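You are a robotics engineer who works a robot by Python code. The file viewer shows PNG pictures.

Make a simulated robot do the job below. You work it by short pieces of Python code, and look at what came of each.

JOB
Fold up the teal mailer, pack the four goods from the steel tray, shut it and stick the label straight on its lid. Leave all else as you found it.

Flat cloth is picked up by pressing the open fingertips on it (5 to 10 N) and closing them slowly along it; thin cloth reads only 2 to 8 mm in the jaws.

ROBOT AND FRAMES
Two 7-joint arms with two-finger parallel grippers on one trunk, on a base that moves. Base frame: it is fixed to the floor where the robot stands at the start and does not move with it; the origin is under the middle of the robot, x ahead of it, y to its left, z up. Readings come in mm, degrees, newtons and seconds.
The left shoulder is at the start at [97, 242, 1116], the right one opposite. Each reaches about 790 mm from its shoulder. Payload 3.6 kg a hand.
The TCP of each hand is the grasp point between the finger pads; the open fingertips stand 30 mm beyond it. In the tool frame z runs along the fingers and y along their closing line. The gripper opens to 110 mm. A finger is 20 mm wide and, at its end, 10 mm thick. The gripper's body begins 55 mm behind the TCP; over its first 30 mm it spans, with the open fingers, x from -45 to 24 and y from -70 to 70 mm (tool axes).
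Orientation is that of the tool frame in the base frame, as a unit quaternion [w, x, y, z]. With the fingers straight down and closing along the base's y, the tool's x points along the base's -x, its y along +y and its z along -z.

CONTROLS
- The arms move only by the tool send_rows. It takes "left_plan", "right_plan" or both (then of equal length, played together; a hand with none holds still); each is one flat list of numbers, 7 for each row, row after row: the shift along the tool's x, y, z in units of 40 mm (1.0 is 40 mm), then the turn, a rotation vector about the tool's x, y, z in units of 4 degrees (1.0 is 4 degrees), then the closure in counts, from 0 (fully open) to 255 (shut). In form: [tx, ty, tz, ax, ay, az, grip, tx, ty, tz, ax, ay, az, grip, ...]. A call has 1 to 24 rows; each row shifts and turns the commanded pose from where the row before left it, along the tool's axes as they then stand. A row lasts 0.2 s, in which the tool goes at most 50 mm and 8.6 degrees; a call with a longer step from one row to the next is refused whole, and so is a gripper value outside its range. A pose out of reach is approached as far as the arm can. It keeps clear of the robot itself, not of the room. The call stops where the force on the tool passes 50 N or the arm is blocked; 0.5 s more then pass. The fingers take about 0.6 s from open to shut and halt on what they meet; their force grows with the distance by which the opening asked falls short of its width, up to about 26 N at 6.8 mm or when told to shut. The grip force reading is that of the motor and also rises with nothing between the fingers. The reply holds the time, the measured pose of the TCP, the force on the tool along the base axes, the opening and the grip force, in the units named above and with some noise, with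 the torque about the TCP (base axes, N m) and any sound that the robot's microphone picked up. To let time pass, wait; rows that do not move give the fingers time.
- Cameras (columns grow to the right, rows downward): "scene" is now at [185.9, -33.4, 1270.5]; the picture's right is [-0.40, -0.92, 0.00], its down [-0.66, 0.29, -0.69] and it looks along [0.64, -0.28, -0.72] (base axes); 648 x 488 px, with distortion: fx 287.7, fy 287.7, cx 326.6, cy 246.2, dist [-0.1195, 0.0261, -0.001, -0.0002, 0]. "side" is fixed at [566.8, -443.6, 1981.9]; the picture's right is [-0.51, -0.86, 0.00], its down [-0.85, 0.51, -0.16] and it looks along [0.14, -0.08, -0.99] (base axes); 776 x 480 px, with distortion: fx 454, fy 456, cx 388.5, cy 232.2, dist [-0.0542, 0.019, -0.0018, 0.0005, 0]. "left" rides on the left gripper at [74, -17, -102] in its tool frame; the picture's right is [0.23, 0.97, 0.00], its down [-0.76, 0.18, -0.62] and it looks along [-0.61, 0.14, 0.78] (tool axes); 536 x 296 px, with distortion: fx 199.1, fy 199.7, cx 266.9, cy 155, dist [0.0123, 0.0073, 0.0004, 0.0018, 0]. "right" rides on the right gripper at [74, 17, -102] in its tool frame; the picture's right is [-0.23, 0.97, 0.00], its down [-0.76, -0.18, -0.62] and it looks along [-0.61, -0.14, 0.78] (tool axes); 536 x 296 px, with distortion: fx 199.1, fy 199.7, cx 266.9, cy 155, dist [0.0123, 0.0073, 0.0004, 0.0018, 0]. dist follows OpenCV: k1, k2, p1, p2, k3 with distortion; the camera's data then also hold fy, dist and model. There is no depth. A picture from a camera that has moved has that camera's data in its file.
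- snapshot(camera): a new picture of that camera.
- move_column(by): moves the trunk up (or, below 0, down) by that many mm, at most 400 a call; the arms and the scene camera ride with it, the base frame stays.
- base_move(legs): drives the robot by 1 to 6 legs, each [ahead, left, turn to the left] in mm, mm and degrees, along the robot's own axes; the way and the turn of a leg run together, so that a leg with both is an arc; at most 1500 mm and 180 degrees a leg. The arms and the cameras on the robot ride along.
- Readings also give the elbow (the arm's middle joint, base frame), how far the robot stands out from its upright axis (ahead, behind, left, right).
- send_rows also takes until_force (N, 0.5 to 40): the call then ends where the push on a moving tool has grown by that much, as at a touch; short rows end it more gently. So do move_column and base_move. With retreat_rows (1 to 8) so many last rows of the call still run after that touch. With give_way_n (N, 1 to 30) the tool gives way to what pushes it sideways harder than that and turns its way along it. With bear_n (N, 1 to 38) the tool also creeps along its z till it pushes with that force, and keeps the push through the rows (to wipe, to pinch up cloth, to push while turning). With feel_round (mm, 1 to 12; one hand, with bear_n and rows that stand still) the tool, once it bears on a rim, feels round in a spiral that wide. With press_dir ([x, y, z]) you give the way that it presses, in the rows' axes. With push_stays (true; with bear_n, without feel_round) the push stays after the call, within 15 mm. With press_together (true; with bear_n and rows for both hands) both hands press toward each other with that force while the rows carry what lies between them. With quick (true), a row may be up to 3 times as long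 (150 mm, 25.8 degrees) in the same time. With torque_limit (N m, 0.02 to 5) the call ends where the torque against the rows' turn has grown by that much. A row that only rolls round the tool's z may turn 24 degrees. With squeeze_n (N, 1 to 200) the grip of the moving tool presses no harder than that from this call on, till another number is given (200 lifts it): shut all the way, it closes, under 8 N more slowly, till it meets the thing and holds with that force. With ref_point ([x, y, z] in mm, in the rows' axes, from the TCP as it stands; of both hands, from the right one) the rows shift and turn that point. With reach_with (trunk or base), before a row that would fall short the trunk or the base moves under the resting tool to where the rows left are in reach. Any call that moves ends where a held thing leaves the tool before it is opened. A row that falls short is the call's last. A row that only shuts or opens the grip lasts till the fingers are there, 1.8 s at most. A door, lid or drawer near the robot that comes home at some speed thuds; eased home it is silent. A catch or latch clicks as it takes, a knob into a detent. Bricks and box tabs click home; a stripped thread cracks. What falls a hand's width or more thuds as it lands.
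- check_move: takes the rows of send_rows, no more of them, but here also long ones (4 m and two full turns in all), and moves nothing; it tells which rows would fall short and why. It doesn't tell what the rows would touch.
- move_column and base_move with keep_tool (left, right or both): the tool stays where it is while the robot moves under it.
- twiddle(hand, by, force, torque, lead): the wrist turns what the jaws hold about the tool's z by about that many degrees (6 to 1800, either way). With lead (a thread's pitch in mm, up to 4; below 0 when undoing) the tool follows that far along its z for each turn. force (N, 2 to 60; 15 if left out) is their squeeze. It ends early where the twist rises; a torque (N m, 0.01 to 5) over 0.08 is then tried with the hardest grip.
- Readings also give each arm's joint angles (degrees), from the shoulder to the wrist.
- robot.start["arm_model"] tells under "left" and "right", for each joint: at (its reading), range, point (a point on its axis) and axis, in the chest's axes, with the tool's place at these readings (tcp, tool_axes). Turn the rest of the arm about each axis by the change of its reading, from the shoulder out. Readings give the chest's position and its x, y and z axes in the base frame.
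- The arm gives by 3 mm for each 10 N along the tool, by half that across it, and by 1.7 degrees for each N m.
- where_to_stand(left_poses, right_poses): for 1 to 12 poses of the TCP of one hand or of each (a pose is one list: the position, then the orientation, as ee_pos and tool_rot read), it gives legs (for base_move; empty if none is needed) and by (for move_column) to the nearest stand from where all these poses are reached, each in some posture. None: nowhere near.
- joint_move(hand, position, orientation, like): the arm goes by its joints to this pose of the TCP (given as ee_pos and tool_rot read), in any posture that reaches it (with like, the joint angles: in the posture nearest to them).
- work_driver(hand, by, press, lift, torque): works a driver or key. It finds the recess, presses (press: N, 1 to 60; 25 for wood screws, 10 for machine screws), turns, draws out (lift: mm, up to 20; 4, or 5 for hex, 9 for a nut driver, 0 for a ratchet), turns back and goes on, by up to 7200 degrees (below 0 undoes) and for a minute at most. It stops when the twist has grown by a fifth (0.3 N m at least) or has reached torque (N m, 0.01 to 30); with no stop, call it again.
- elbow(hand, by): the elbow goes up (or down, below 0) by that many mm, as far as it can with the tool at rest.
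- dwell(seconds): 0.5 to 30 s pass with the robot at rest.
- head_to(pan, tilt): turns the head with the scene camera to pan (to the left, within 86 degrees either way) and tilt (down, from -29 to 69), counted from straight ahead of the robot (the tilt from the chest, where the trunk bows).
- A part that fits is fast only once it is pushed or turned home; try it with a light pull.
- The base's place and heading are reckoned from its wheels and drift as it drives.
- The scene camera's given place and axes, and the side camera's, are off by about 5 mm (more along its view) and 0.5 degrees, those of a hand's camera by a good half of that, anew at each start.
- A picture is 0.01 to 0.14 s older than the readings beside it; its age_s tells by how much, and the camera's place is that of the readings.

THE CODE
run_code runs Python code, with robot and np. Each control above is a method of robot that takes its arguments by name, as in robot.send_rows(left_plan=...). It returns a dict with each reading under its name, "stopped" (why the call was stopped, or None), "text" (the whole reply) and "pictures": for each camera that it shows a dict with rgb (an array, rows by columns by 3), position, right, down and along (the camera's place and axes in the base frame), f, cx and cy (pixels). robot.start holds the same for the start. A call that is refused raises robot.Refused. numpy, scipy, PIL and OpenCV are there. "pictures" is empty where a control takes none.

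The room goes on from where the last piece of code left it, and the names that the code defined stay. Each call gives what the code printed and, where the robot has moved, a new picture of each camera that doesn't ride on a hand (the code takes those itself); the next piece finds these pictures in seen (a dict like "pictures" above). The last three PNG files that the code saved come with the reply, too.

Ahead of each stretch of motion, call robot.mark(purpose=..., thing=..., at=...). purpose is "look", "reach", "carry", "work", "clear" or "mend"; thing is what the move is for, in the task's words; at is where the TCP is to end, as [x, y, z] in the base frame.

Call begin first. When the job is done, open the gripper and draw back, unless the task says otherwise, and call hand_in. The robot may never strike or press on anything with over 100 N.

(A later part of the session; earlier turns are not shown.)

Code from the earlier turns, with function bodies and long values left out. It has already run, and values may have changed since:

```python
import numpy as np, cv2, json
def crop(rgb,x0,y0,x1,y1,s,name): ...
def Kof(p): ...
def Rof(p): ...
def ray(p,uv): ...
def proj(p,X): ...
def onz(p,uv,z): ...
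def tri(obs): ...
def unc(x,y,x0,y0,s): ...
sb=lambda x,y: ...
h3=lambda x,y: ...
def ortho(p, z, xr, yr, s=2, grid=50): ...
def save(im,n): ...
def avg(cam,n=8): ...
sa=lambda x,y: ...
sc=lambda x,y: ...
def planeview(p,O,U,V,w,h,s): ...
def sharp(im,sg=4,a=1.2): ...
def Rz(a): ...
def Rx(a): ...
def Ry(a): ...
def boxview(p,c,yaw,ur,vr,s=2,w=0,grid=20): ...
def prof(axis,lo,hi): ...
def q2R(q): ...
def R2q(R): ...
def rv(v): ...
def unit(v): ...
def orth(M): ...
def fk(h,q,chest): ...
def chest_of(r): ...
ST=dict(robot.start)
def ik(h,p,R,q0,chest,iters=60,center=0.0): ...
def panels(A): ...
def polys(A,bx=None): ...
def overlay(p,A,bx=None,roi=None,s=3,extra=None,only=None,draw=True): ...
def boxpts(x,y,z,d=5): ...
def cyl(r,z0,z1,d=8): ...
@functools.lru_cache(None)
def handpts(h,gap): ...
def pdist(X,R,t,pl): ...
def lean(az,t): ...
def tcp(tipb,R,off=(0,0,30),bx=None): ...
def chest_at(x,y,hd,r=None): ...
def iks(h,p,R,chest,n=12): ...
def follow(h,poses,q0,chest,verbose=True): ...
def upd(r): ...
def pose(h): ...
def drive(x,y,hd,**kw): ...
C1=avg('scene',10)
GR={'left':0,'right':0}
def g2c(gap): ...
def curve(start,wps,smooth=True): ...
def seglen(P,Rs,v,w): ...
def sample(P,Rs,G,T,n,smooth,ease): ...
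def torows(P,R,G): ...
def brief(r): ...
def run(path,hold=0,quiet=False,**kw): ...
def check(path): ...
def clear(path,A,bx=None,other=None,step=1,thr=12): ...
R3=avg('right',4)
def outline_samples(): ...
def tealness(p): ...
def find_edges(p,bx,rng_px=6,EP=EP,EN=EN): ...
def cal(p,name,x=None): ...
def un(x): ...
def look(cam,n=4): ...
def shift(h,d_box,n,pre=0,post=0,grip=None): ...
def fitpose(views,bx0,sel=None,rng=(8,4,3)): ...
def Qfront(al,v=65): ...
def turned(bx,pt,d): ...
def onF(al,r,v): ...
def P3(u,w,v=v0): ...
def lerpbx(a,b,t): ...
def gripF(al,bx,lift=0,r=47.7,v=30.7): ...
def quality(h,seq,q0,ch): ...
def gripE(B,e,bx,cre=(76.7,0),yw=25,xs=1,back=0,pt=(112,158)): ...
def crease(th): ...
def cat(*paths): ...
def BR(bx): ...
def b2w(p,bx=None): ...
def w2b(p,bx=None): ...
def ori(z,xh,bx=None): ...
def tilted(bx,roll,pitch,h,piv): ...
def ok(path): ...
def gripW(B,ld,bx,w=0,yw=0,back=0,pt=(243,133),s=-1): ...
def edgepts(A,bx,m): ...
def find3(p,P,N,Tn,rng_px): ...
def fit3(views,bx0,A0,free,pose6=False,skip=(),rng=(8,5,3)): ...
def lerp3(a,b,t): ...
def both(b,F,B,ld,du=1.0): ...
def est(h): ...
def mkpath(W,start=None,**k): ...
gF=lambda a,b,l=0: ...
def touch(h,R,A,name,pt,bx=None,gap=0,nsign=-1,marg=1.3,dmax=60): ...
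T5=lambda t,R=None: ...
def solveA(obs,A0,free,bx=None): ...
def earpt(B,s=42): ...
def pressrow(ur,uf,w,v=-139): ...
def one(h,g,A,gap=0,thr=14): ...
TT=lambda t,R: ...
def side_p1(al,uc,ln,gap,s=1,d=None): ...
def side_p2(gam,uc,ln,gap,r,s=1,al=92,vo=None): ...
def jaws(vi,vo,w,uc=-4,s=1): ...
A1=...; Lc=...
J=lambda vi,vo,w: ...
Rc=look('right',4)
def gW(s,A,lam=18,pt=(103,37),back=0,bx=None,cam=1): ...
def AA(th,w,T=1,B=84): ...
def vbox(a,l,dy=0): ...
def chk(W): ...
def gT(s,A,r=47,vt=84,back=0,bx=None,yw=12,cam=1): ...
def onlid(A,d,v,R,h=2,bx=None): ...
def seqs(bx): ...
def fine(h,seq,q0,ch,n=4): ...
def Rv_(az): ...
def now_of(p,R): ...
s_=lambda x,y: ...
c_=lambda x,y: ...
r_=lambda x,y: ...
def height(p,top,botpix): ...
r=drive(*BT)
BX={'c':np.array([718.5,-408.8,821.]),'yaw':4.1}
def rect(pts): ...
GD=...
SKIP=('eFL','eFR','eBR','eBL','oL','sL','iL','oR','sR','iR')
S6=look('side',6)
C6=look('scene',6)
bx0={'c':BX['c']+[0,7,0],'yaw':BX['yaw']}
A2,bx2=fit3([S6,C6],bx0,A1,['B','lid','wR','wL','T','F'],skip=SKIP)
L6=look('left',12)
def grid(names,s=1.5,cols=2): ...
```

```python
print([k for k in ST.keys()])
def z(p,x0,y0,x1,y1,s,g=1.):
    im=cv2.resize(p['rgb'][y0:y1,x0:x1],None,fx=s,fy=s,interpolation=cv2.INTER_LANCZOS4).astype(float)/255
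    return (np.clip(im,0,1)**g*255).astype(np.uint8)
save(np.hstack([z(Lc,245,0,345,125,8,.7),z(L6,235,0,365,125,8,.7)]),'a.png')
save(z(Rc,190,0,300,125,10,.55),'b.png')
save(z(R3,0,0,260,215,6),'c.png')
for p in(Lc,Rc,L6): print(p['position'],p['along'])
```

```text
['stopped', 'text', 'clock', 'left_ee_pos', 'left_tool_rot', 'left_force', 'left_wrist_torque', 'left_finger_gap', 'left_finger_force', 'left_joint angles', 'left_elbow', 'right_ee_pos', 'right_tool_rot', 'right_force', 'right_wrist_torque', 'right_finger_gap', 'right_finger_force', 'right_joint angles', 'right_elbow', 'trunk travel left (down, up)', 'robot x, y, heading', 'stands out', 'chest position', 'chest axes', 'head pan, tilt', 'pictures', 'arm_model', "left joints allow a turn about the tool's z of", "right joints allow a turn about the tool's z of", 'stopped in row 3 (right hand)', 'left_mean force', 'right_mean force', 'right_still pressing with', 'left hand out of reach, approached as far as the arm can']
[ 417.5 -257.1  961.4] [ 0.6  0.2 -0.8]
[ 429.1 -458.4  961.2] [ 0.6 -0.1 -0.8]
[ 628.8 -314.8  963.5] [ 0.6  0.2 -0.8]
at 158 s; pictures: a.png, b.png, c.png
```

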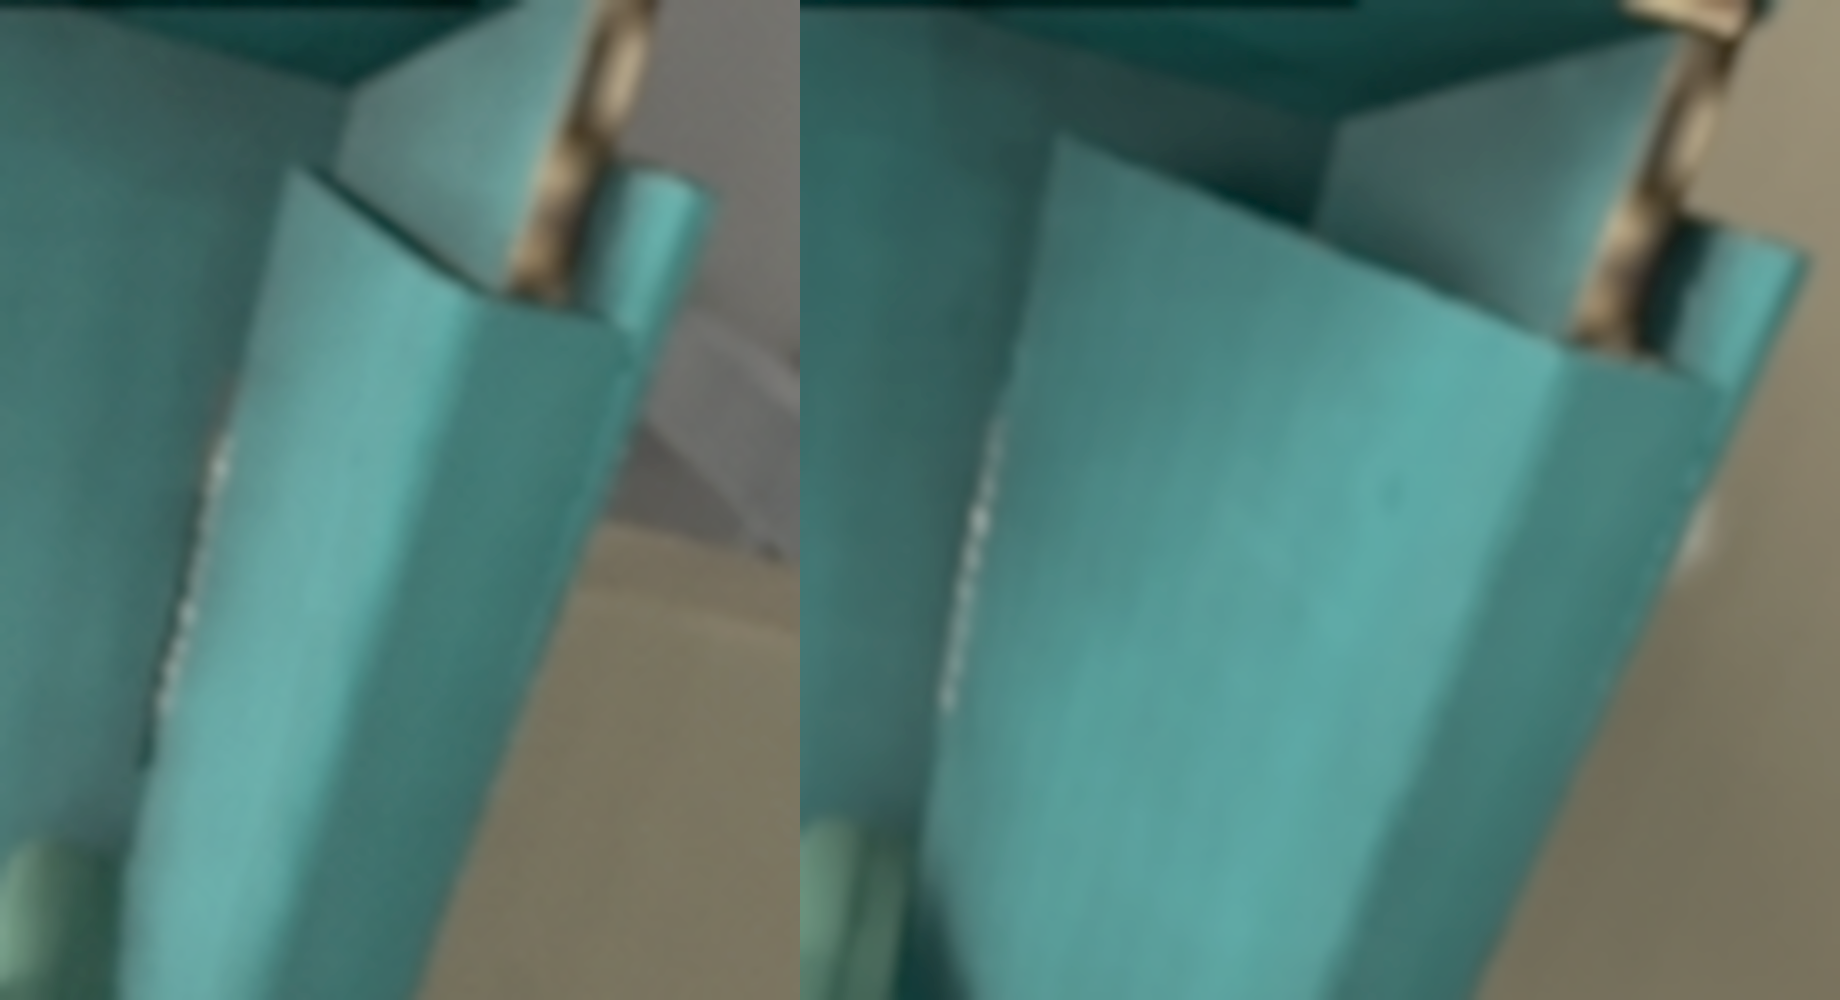

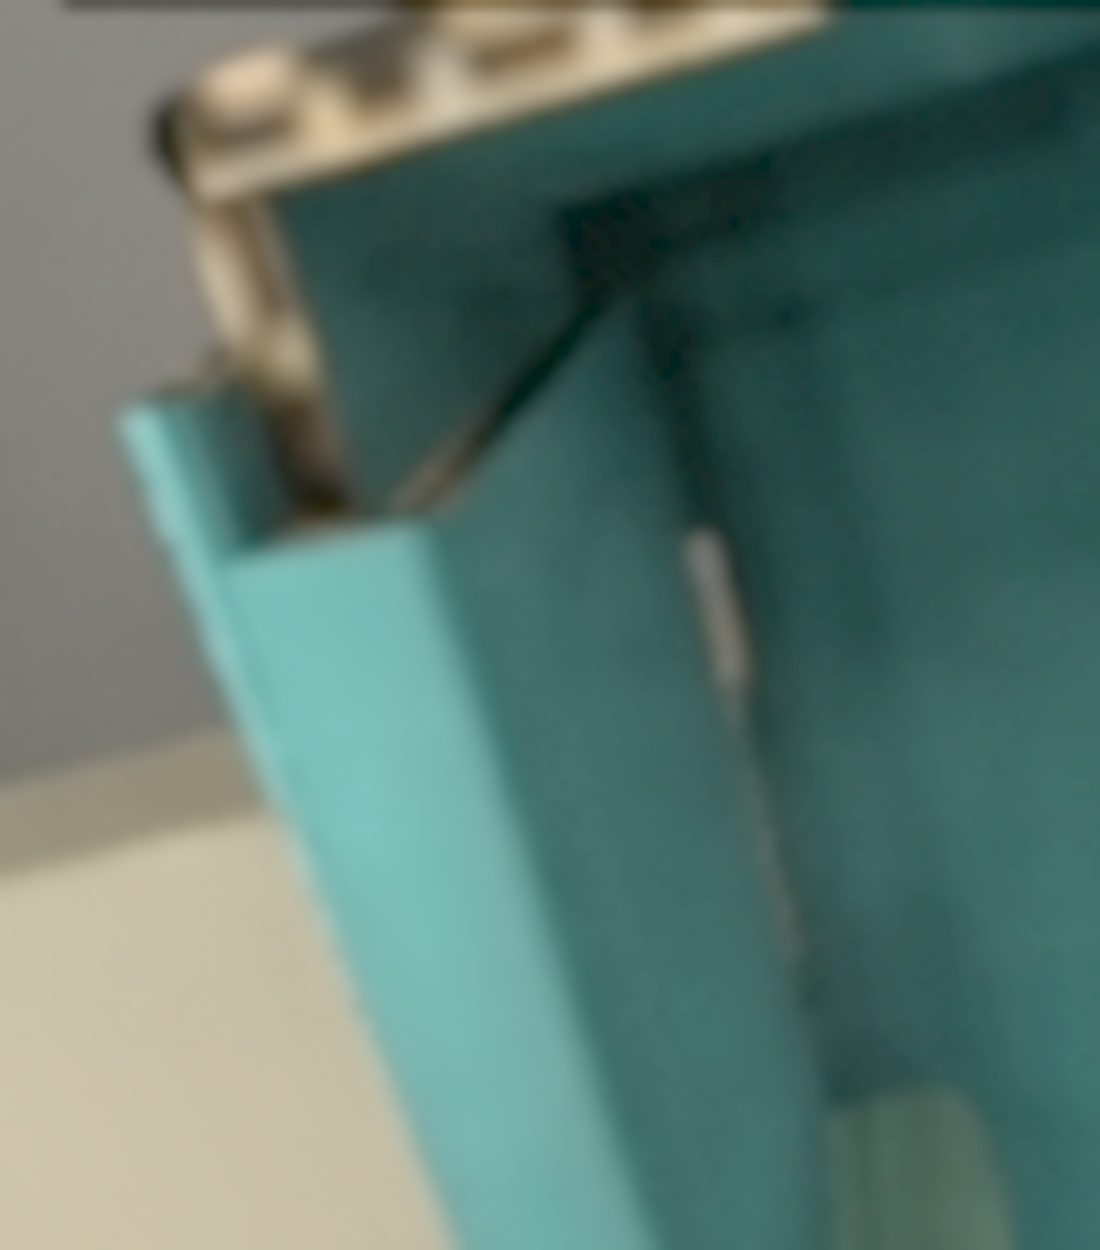

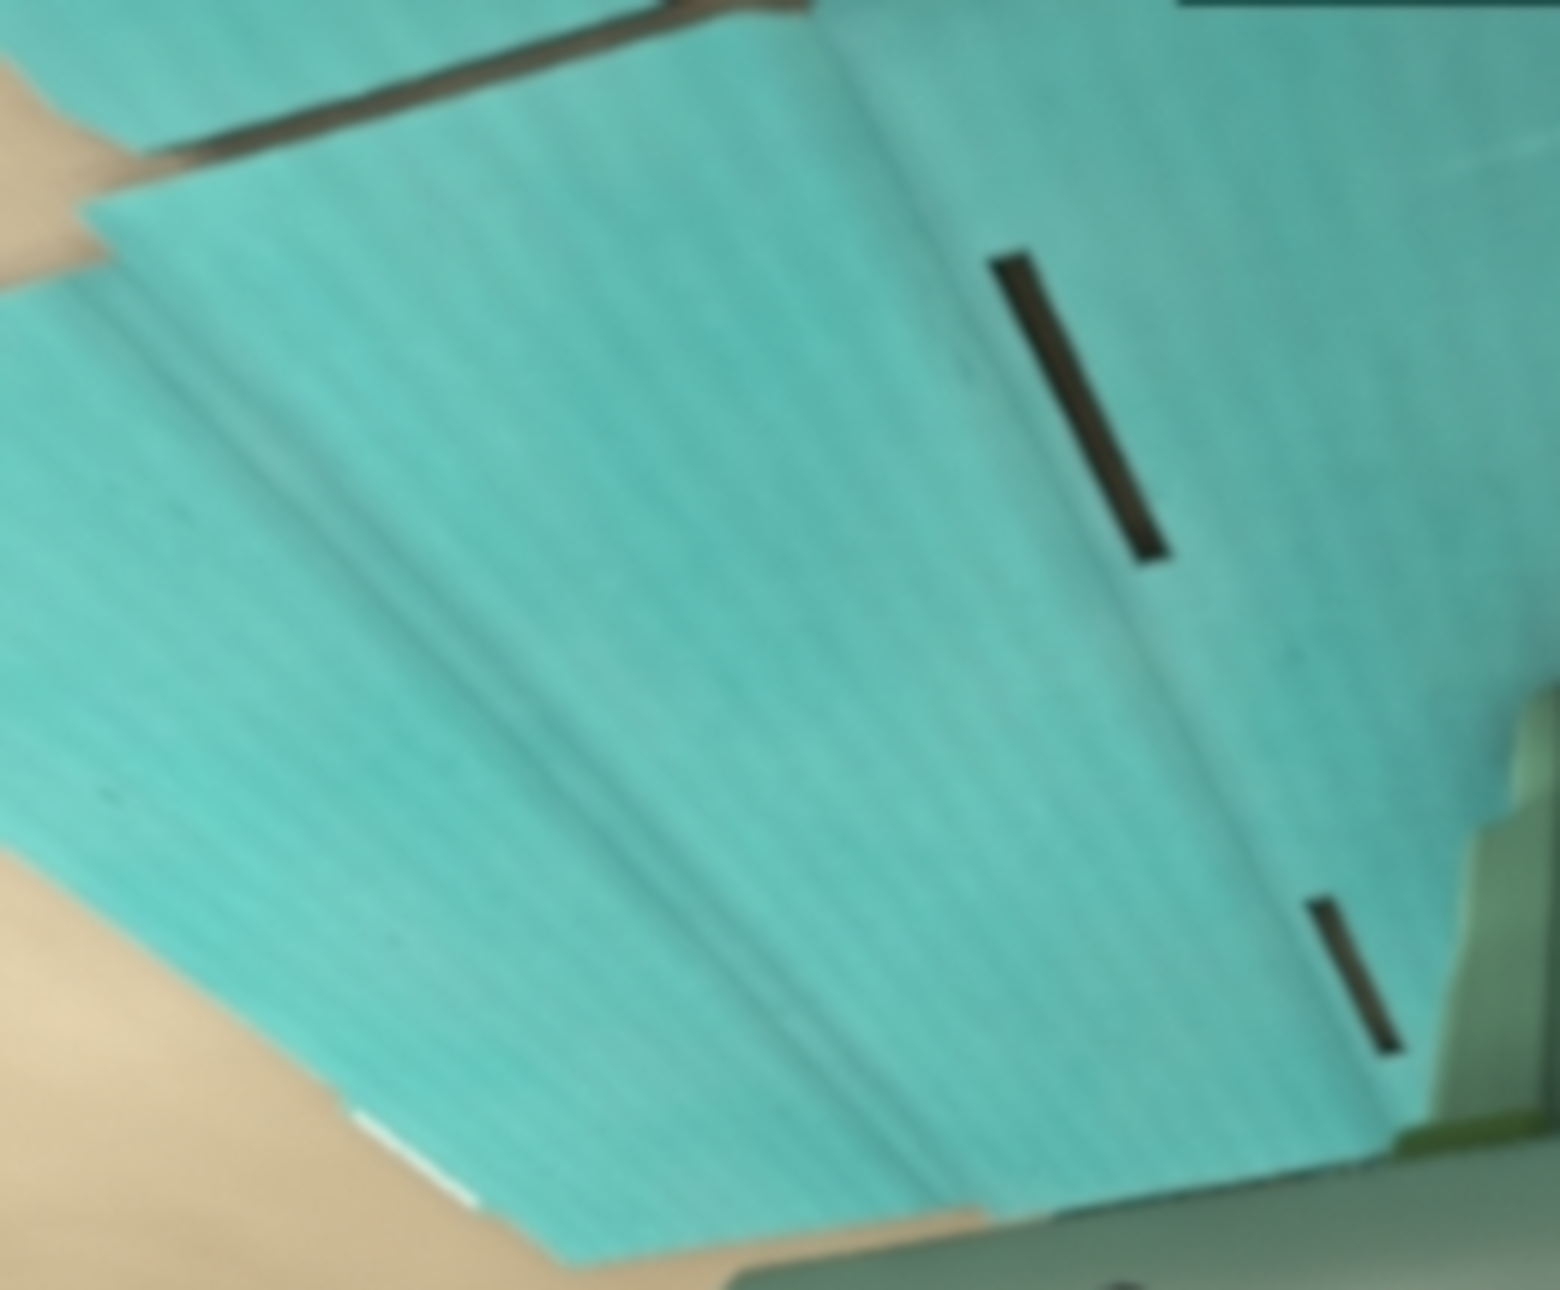

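```python
BXo={'c':np.array([503.2,-353.3,821.]),'yaw':3.284}
def onw(p,uv,w,bx): return w2b(onz(p,uv,bx['c'][2]+w),bx)
print('cam',w2b(Lc['position'],BXo),w2b(Rc['position'],BXo),w2b(L6['position'],BX))
a_=lambda x,y:unc(x,y,245,0,8); b_=lambda x,y:unc(x-800,y,235,0,8); d_=lambda x,y:unc(x,y,190,0,10)
for nm,p,bx,pts in(('Lc',Lc,BXo,{'strip in':(a_(478,297),76),'strip out':(a_(635,328),76),'outer top':(a_(718,198),75),'strip in far':(a_(275,990),76),'strip out far':(a_(418,990),76),'ear top':(a_(545,250),72),'in bottom':(a_(292,163),2),'tab0':(a_(222,435),1),'tab1':(a_(163,712),1),'slot0':(a_(222,375),1.3),'slot1':(a_(140,770),1.3),'ear corner':(a_(348,90),1.3)}),
 ('L6',L6,BX,{'strip in':(b_(1565,347),76),'strip out':(b_(1725,392),76),'outer top':(b_(1812,258),75),'strip in far':(b_(1335,990),76),'strip out far':(b_(1478,990),76),'in bottom':(b_(1062,130),4),'tab0':(b_(998,420),2),'tab1':(b_(945,712),2),'ear corner':(b_(1340,122),1.3)}),
 ('Rc',Rc,BXo,{'strip in':(d_(430,520),76),'strip out':(d_(225,570),76),'outer top':(d_(120,410),75),'strip in far':(d_(655,1240),76),'strip out far':(d_(452,1240),76),'in bottom':(d_(625,288),2),'slot0':(d_(715,530),1.3),'slot1':(d_(805,965),1.3),'wall at slot':(d_(688,540),2)})):
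    print(nm); 
    for k,(uv,w) in pts.items(): print('   ',k,onw(p,uv,w,bx))
R3c=cal(R3,'right'); e_=lambda x,y:unc(x,y,0,0,6)
Q={k:onz(R3c,e_(*uv),822.3) for k,uv in {'cr0':(815,5),'cr1':(1390,1130),'s0o':(988,260),'s0i':(1028,250),'s1o':(1140,567),'s1i':(1172,556),'s2o':(1305,903),'s3o':(1382,1056),'tab0':(350,1112),'tab1':(478,1208),'tab0b':(358,1106),'edge0':(0,845),'edge1':(565,1265),'c1':(85,215),'c1b':(975,1205),'c2':(60,290),'c2b':(925,1215)}.items()}
d=unit(Q['cr1']-Q['cr0']); n=np.array([-d[1],d[0],0])
for k,X in Q.items(): print(k,np.round([(X-Q['cr0'])@d,(X-Q['cr0'])@n],1))
```

```text
cam [-80.  101.  140.4] [ -80.  -100.7  140.2] [-82.7 100.2 142.5]
Lc
    strip in [-73.2 113.3  76. ]
    strip out [-73.6 119.   76. ]
    outer top [-77.7 120.5  75. ]
    strip in far [-45.1 113.8  76. ]
    strip out far [-46.6 120.1  76. ]
    ear top [-74.7 116.   72. ]
    in bottom [-70.2 111.6   2. ]
    tab0 [-51.8 111.1   1. ]
    tab1 [-29.1 111.5   1. ]
    slot0 [-55.9 110.1   1.3]
    slot1 [-23.6 110.7   1.3]
    ear corner [-75.1 114.3   1.3]
L6
    strip in [-76.  120.9  76. ]
    strip out [-75.9 127.3  76. ]
    outer top [-80.4 128.7  75. ]
    strip in far [-48.7 121.6  76. ]
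    strip out far [-50.2 128.2  76. ]
    in bottom [-73.2 102.7   4. ]
    tab0 [-53.7 102.1   2. ]
    tab1 [-29.7 102.2   2. ]
    ear corner [-78.  122.3   1.3]
Rc
    strip in [ -69.8 -113.7   76. ]
    strip out [ -69.9 -120.1   76. ]
    outer top [ -74.3 -121.7   75. ]
    strip in far [ -45.4 -113.6   76. ]
    strip out far [ -47.1 -120.8   76. ]
    in bottom [ -67.  -113.5    2. ]
    slot0 [ -53.3 -111.5    1.3]
    slot1 [ -24.4 -112.1    1.3]
    wall at slot [ -53.3 -113.2    2. ]
cr0 [0. 0.]
cr1 [149.3  -0. ]
s0o [20.7  3.9]
s0i [20.8  8.2]
s1o [52.4  4. ]
s1i [52.   8.2]
s2o [102.1   4.1]
s3o [133.    4.5]
tab0 [ 106.  -157.8]
tab1 [ 130.7 -157.8]
tab0b [ 105.2 -155.5]
edge0 [  54.3 -155.9]
edge1 [ 147.8 -155.8]
c1 [  0.1 -75.7]
c1b [150.4 -76.4]
c2 [  4.6 -84.2]
c2b [150.8 -86.3]
at 158 s; pictures: none, as the robot has not moved
```

```python
def say(r):
    for l in r['text'].split('\n'):
        if any(w in l.lower() for w in('click','heard','sound','thud','crack','microphone')): print('  SOUND>',l)
pl,Rl=pose('left'); print(w2b(pl+30*Rl[:,2]))
Rd=ori([0,0,-1],[-1,0,0])
p0=w2b(pl); tg=b2w([p0[0],124.2,p0[2]+0.5])
path=mkpath({'left':[(tg,Rd,g2c(10.0))]},n=4,ease=False,start={'left':(pl,Rl,g2c(24))})
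robot.mark(purpose='mend',thing='left inner wall of the mailer',at=[float(x) for x in tg])
r=run(path,hold=1); say(r)
L7=look('left',8); save(np.hstack([z(Lc,245,0,345,125,8,.7),z(L7,245,0,345,125,8,.7)]),'a.png')
```

```text
[ -7.1 116.4   7.9]
t=159.8 stopped=stopped in row 5 (left hand): the held thing left the tool; the commanded pose is now the measured one
 l tcp [ 702.5 -285.9  856.6] tip(box) [ -7.2 123.7   5.6] F(box) [ 0.5 -0.1 -0.3] gap 13.4 gf 0.1 q [ 103   27 -104   88  118  -91   87]
 r tcp [ 628.9 -895.5  856.3] tip(box) [-124.2 -479.1    5.3] F(box) [-0.4 -0.1  0. ] gap 73.6 gf 0.1 q [ 79  83 -78 104 114 -96  44]
 | left joints allow a turn about the tool's z of: [270.0, -110.0]
 | stopped in row 5 (left hand): the held thing left the tool; the commanded pose is now the measured one
at 160 s; pictures: scene, side, a.png
```

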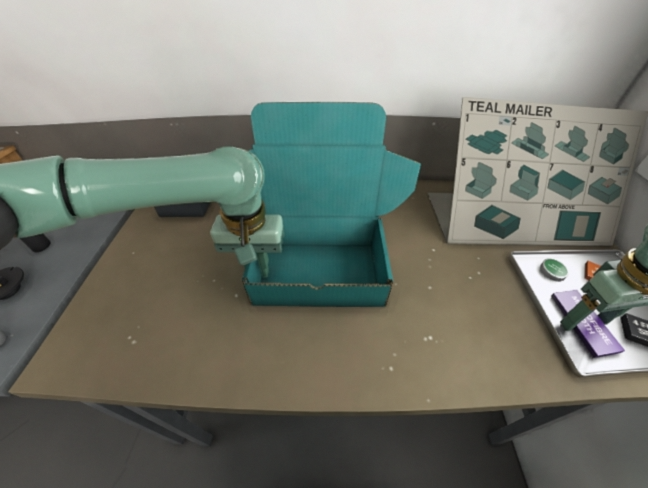

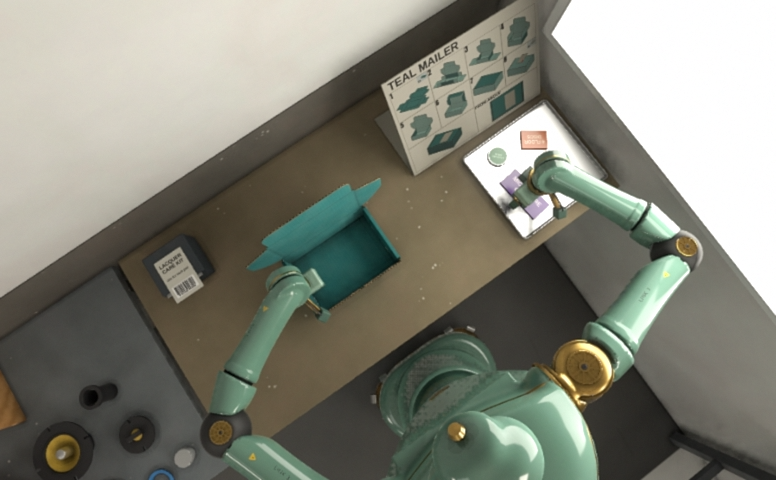

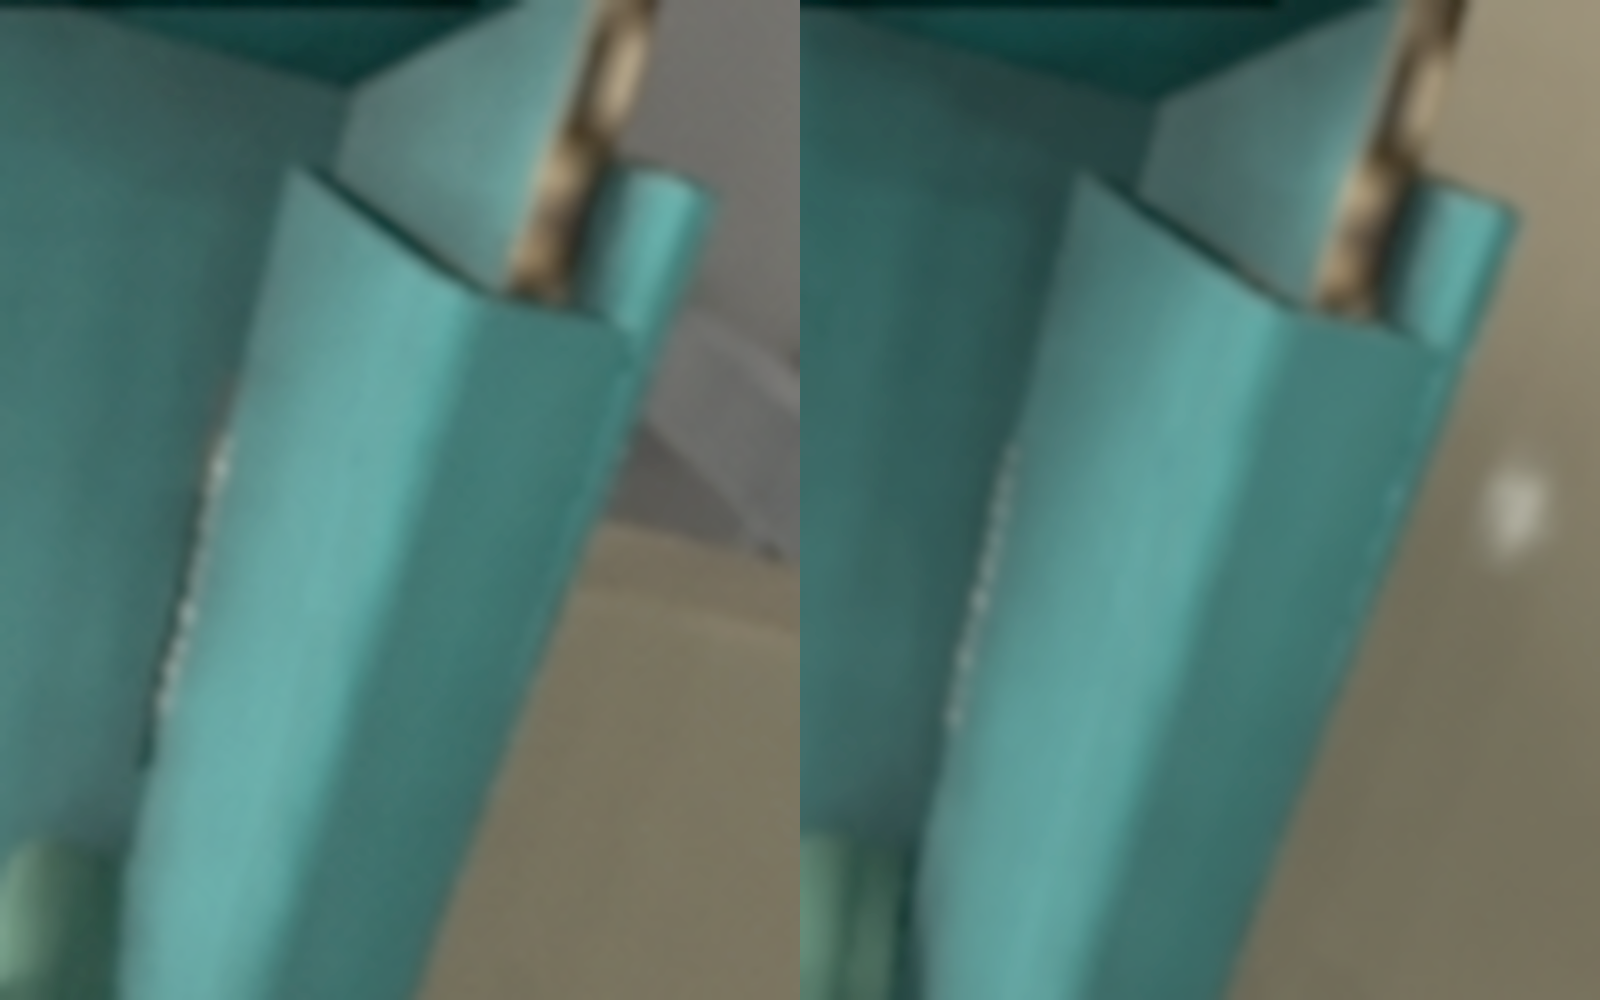

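```python
BX={'c':b2w([-1.5,7.5,0]),'yaw':4.1}
GR['left']=g2c(13.4)
pl,Rl=pose('left'); t0=w2b(pl+30*Rl[:,2]); print(t0)
pr,Rr=pose('right'); c,az,wd=GD['cloth']; Rg=Rv_(az); pg=np.array([c[0],c[1]-0.8,855.3])
def seq(*parts):
    "parts: (dict hand->waypoints, kwargs); each starts where the one before ends"
    out=[]; st={}
    for W,k in parts:
        p=mkpath(W,start={h:st[h] for h in W if h in st},**k); out.append(p)
        for h in p: st[h]=(p[h][0][-1],p[h][1][-1],p[h][2][-1])
    return cat(*out)
path=seq(({'left':[(tcp([t0[0],116.3,t0[2]+1],Rd),Rd,g2c(19))],'right':[(pg,Rg,g2c(wd-7))]},dict(n=2)),
         ({'left':[(tcp([t0[0],116.3,30],Rd),Rd)],'right':[(pg,Rg)]},dict(n=2)),
         ({'left':[(tcp([t0[0],116.3,86],Rd),Rd)],'right':[(pg+[0,0,45],Rg)]},dict(n=3)))
if ok(path):
    robot.mark(purpose='reach',thing='microfibre cloth',at=[float(x) for x in pg])
    r=run(path); say(r)
    L8=look('left',8); R8=look('right',4)
    save(np.vstack([cv2.resize(p['rgb'],None,fx=2.5,fy=2.5,interpolation=cv2.INTER_CUBIC) for p in(L8,R8)]),'a.png')
```

```text
[ -5.7 116.2   5.6]
rows 7 check: every row is in reach
t=161.9 stopped=None
 l tcp [ 703.1 -285.7  936.2] tip(box) [ -5.1 116.3  85.2] F(box) [ 0.6 -0.   1.1] gap 18.8 gf 0.1 q [ 112   28 -102   89  129  -99   90]
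 r tcp [ 628.8 -899.   900.3] tip(box) [-123.  -490.    49.3] F(box) [-0.9 -0.2  0.7] gap 55.9 gf 25.1 q [  83   85  -75  106  121 -105   48]
 | left joints allow a turn about the tool's z of: [300.0, -110.0]
 | right joints allow a turn about the tool's z of: [120.0, -220.0]
at 162 s; pictures: scene, side, a.png
```

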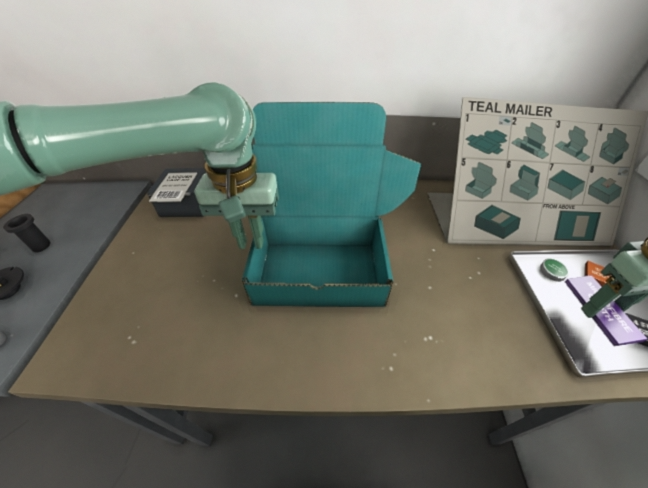

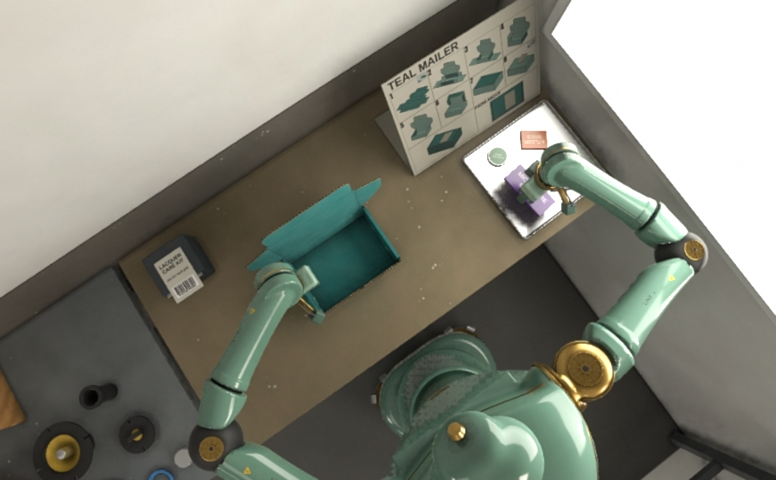

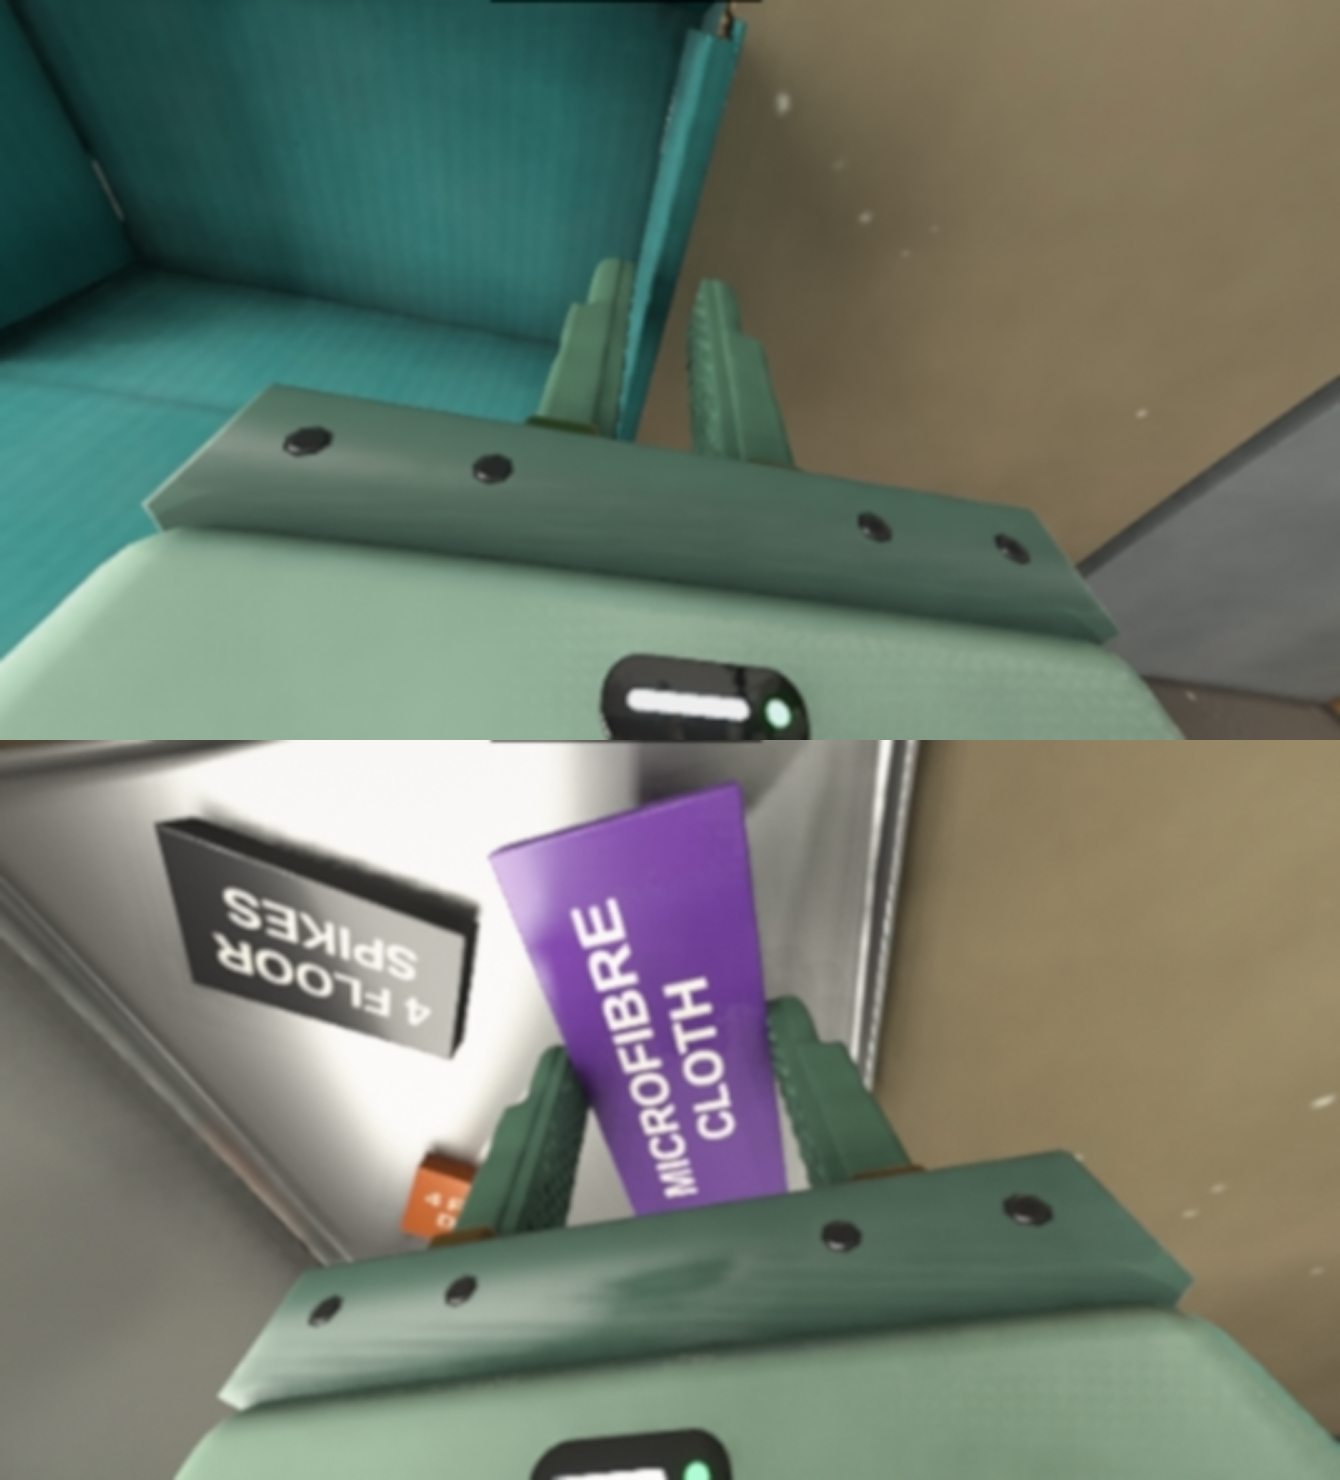

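```python
L8=look('left',16); S8=look('side',6); C8=look('scene',6)
save(z(L8,0,0,90,150,9,.55),'a.png')
for k,uv in {'tab a':(93/2.5,160/2.5),'tab b':(123/2.5,217/2.5)}.items(): print(k,onw(L8,uv,1.3,BX))
A2,bx2=fit3([S8,C8],BX,A1,['B','lid','wR','wL','T'],skip=SKIP+('F',))
save(overlay(L8,A1,BX,roi=(0,0,330,200),s=5),'b.png')
save(overlay(C8,A1,BX,s=5),'c.png')
```

```text
tab a [  31.1 -115.3    1.3]
tab b [  54.6 -114.4    1.3]
fit c [ 724.9 -400.1  821. ] yaw 4.0 [ 8.4  1.3 -0.1] {'B': 89.9, 'lid': -0.5, 'wR': 3.3, 'wL': 3.4, 'T': -0.6} [48, 38] res 0.19
roi (0, 0, 330, 200) s 5
roi (202, 86, 435, 321) s 5
at 162 s; pictures: a.png, b.png, c.png
```

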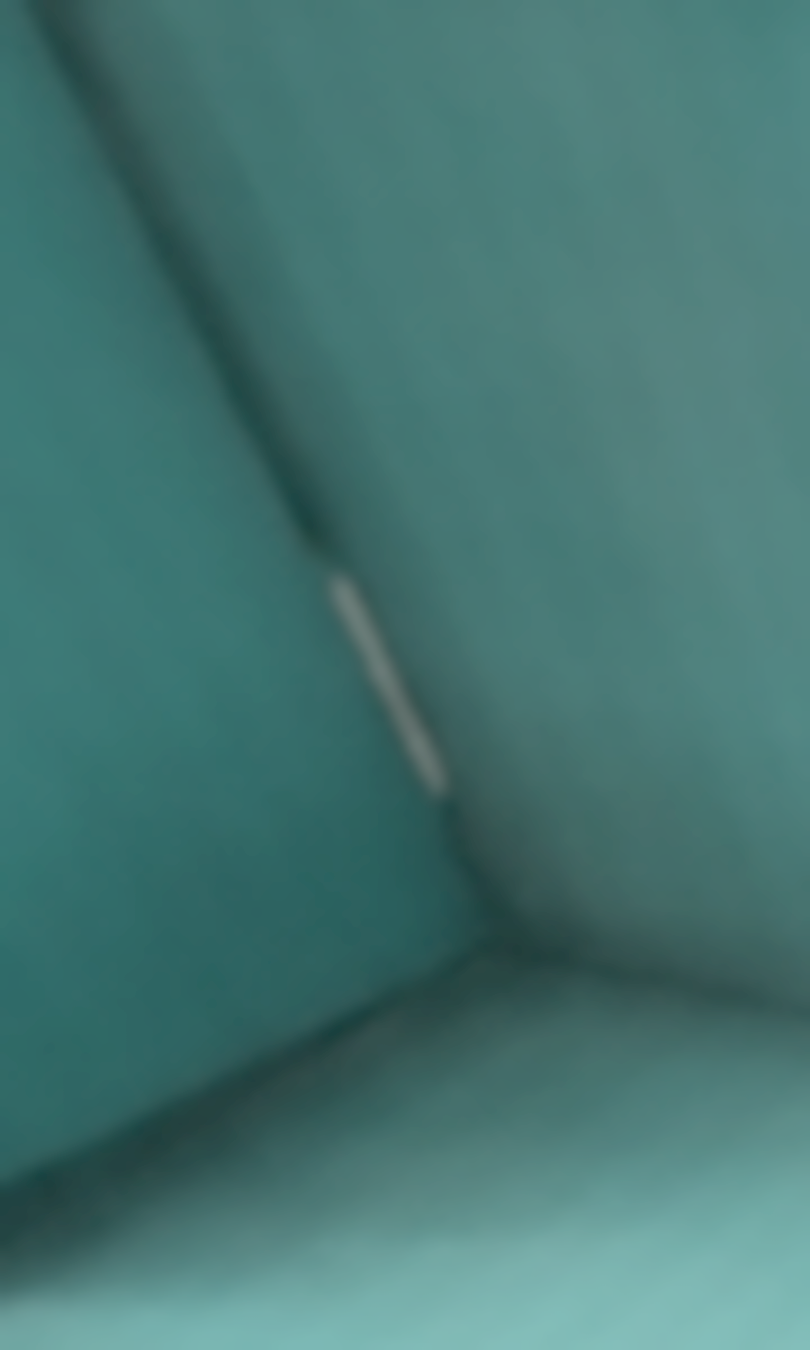

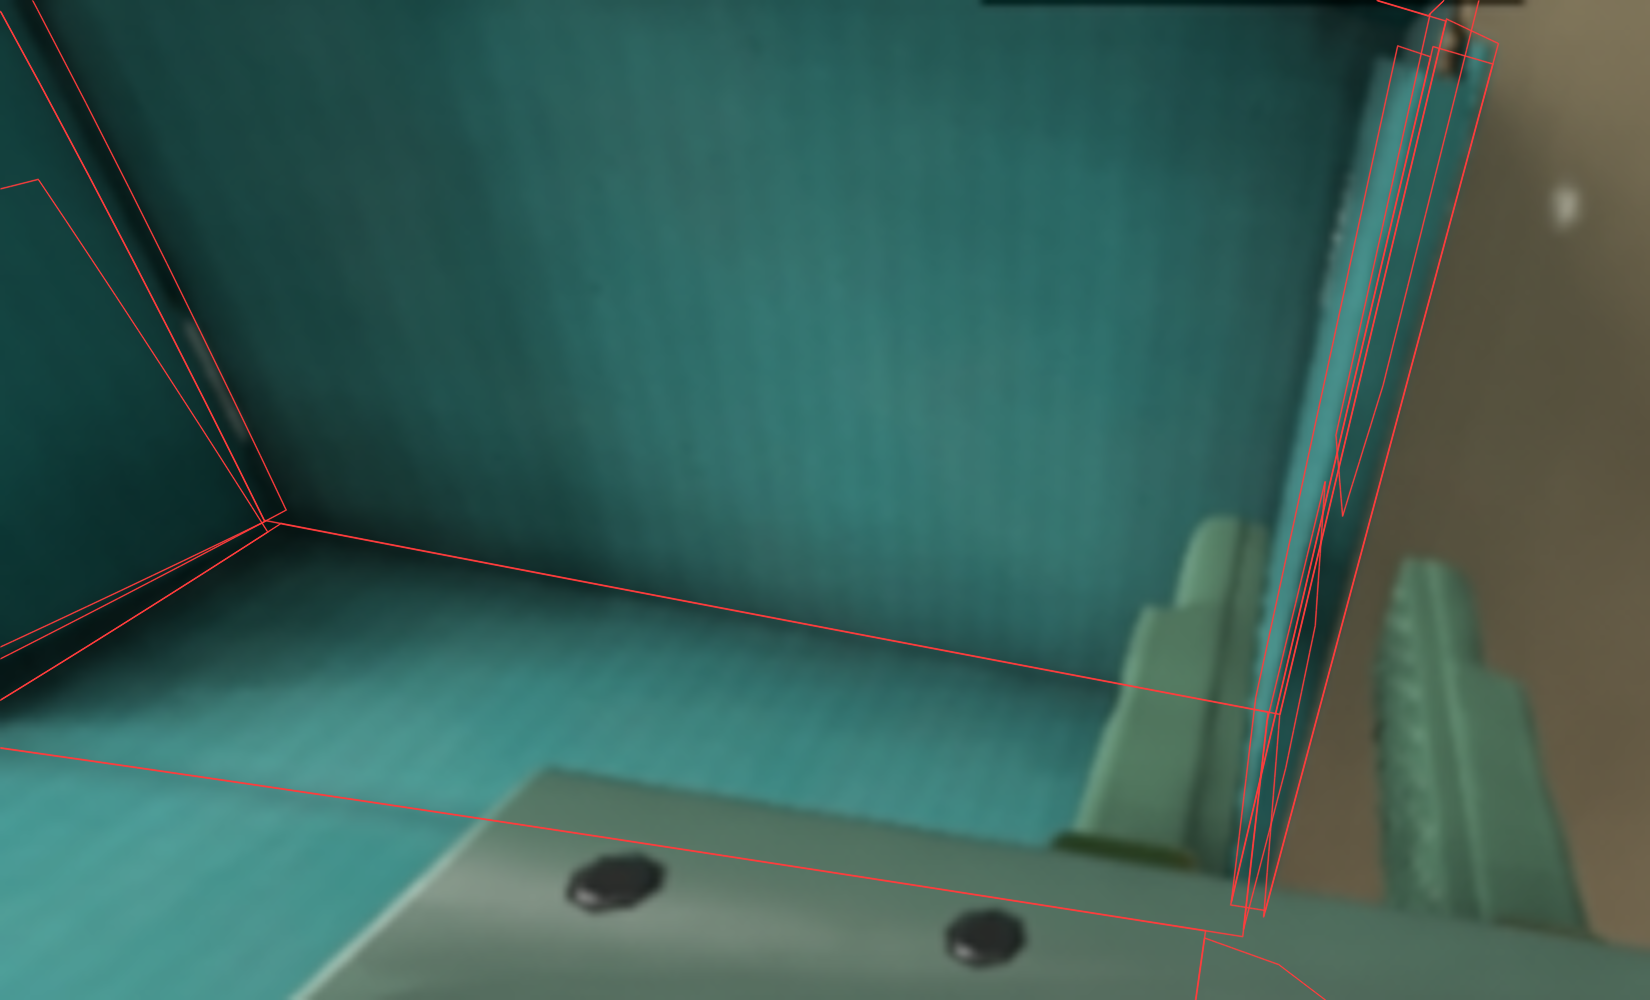

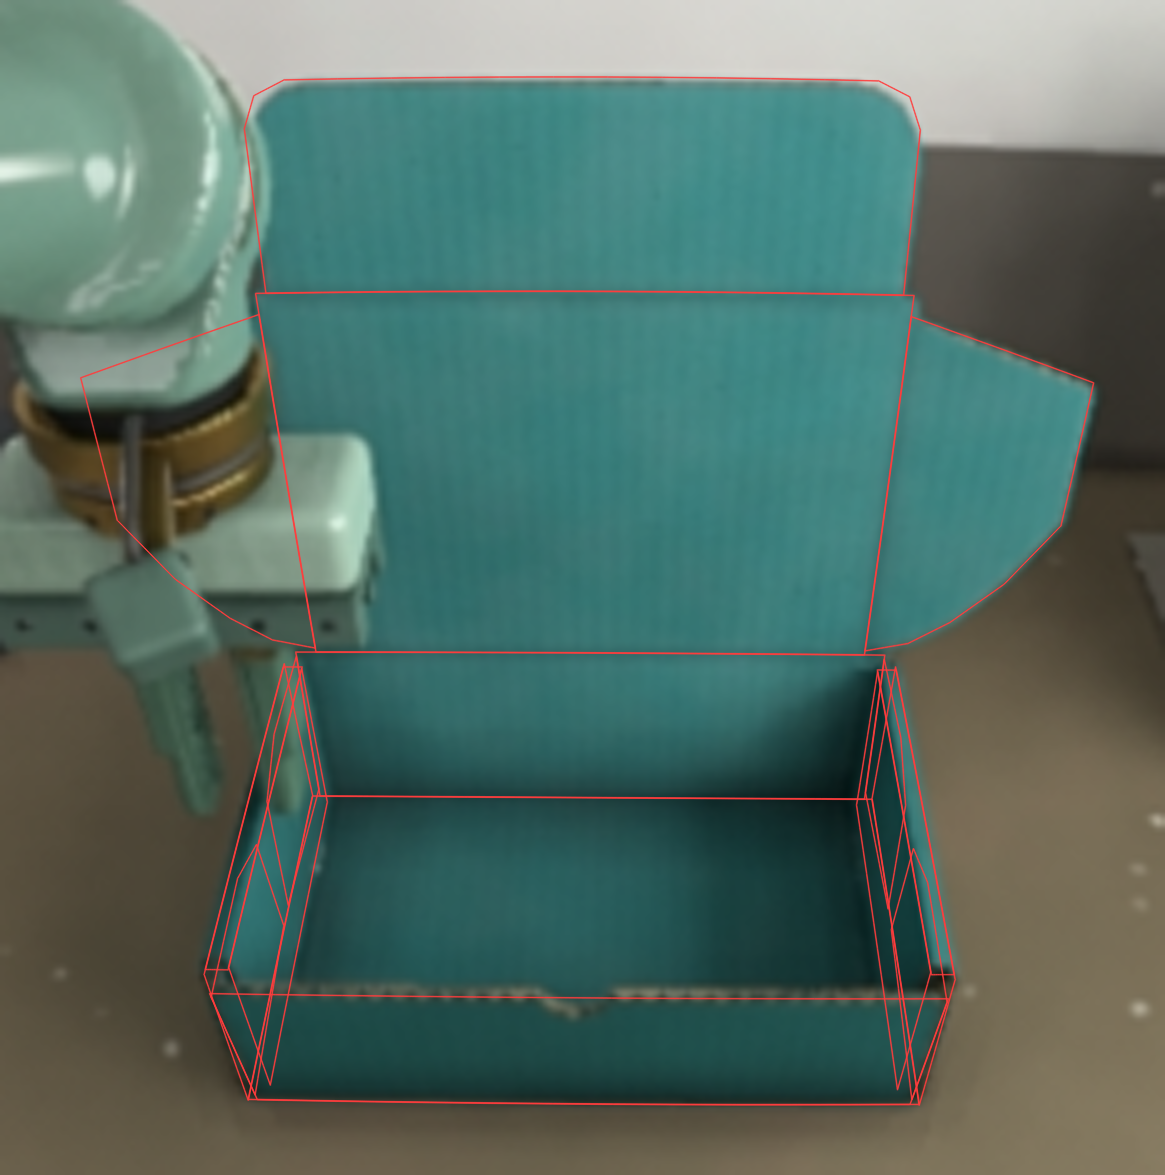

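```python
pl,Rl=pose('left')
path=seq(({'left':[(tcp([-3,114.5,84],Rd),Rd,255)]},dict(n=2)),({'left':[(tcp([-3,114.5,70],Rd),Rd,255)]},dict(n=3,ease=False)))
robot.mark(purpose='work',thing='left inner wall of the mailer',at=[float(x) for x in tcp([-3,114.5,76],Rd)])
r=run(path,hold=1,until_force=16); say(r)
L9=look('left',12)
save(np.hstack([z(L8,240,0,320,110,10,.6),z(L9,240,0,320,110,10,.6)]),'a.png')
```

```text
t=163.8 stopped=stopped in row 6 (left hand): the force on the tool changed by as much as was asked; the commanded pose now lies on the row's line, as far along as the tool got
 l tcp [ 705.2 -287.   929.9] tip(box) [ -2.9 114.9  78.9] F(box) [0.1 0.6 3.7] gap 0.0 gf 20.2 q [ 111   27 -103   89  128  -98   90]
 r tcp [ 628.6 -899.   900.3] tip(box) [-123.2 -490.    49.3] F(box) [ 0.   0.2 -0.8] gap 55.9 gf 25.5 q [  83   85  -75  106  121 -105   48]
 | left joints allow a turn about the tool's z of: [290.0, -110.0]
 | stopped in row 6 (left hand): the force on the tool changed by as much as was asked; the commanded pose now lies on the row's line, as far along as the tool got
at 164 s; pictures: scene, side, a.png
```

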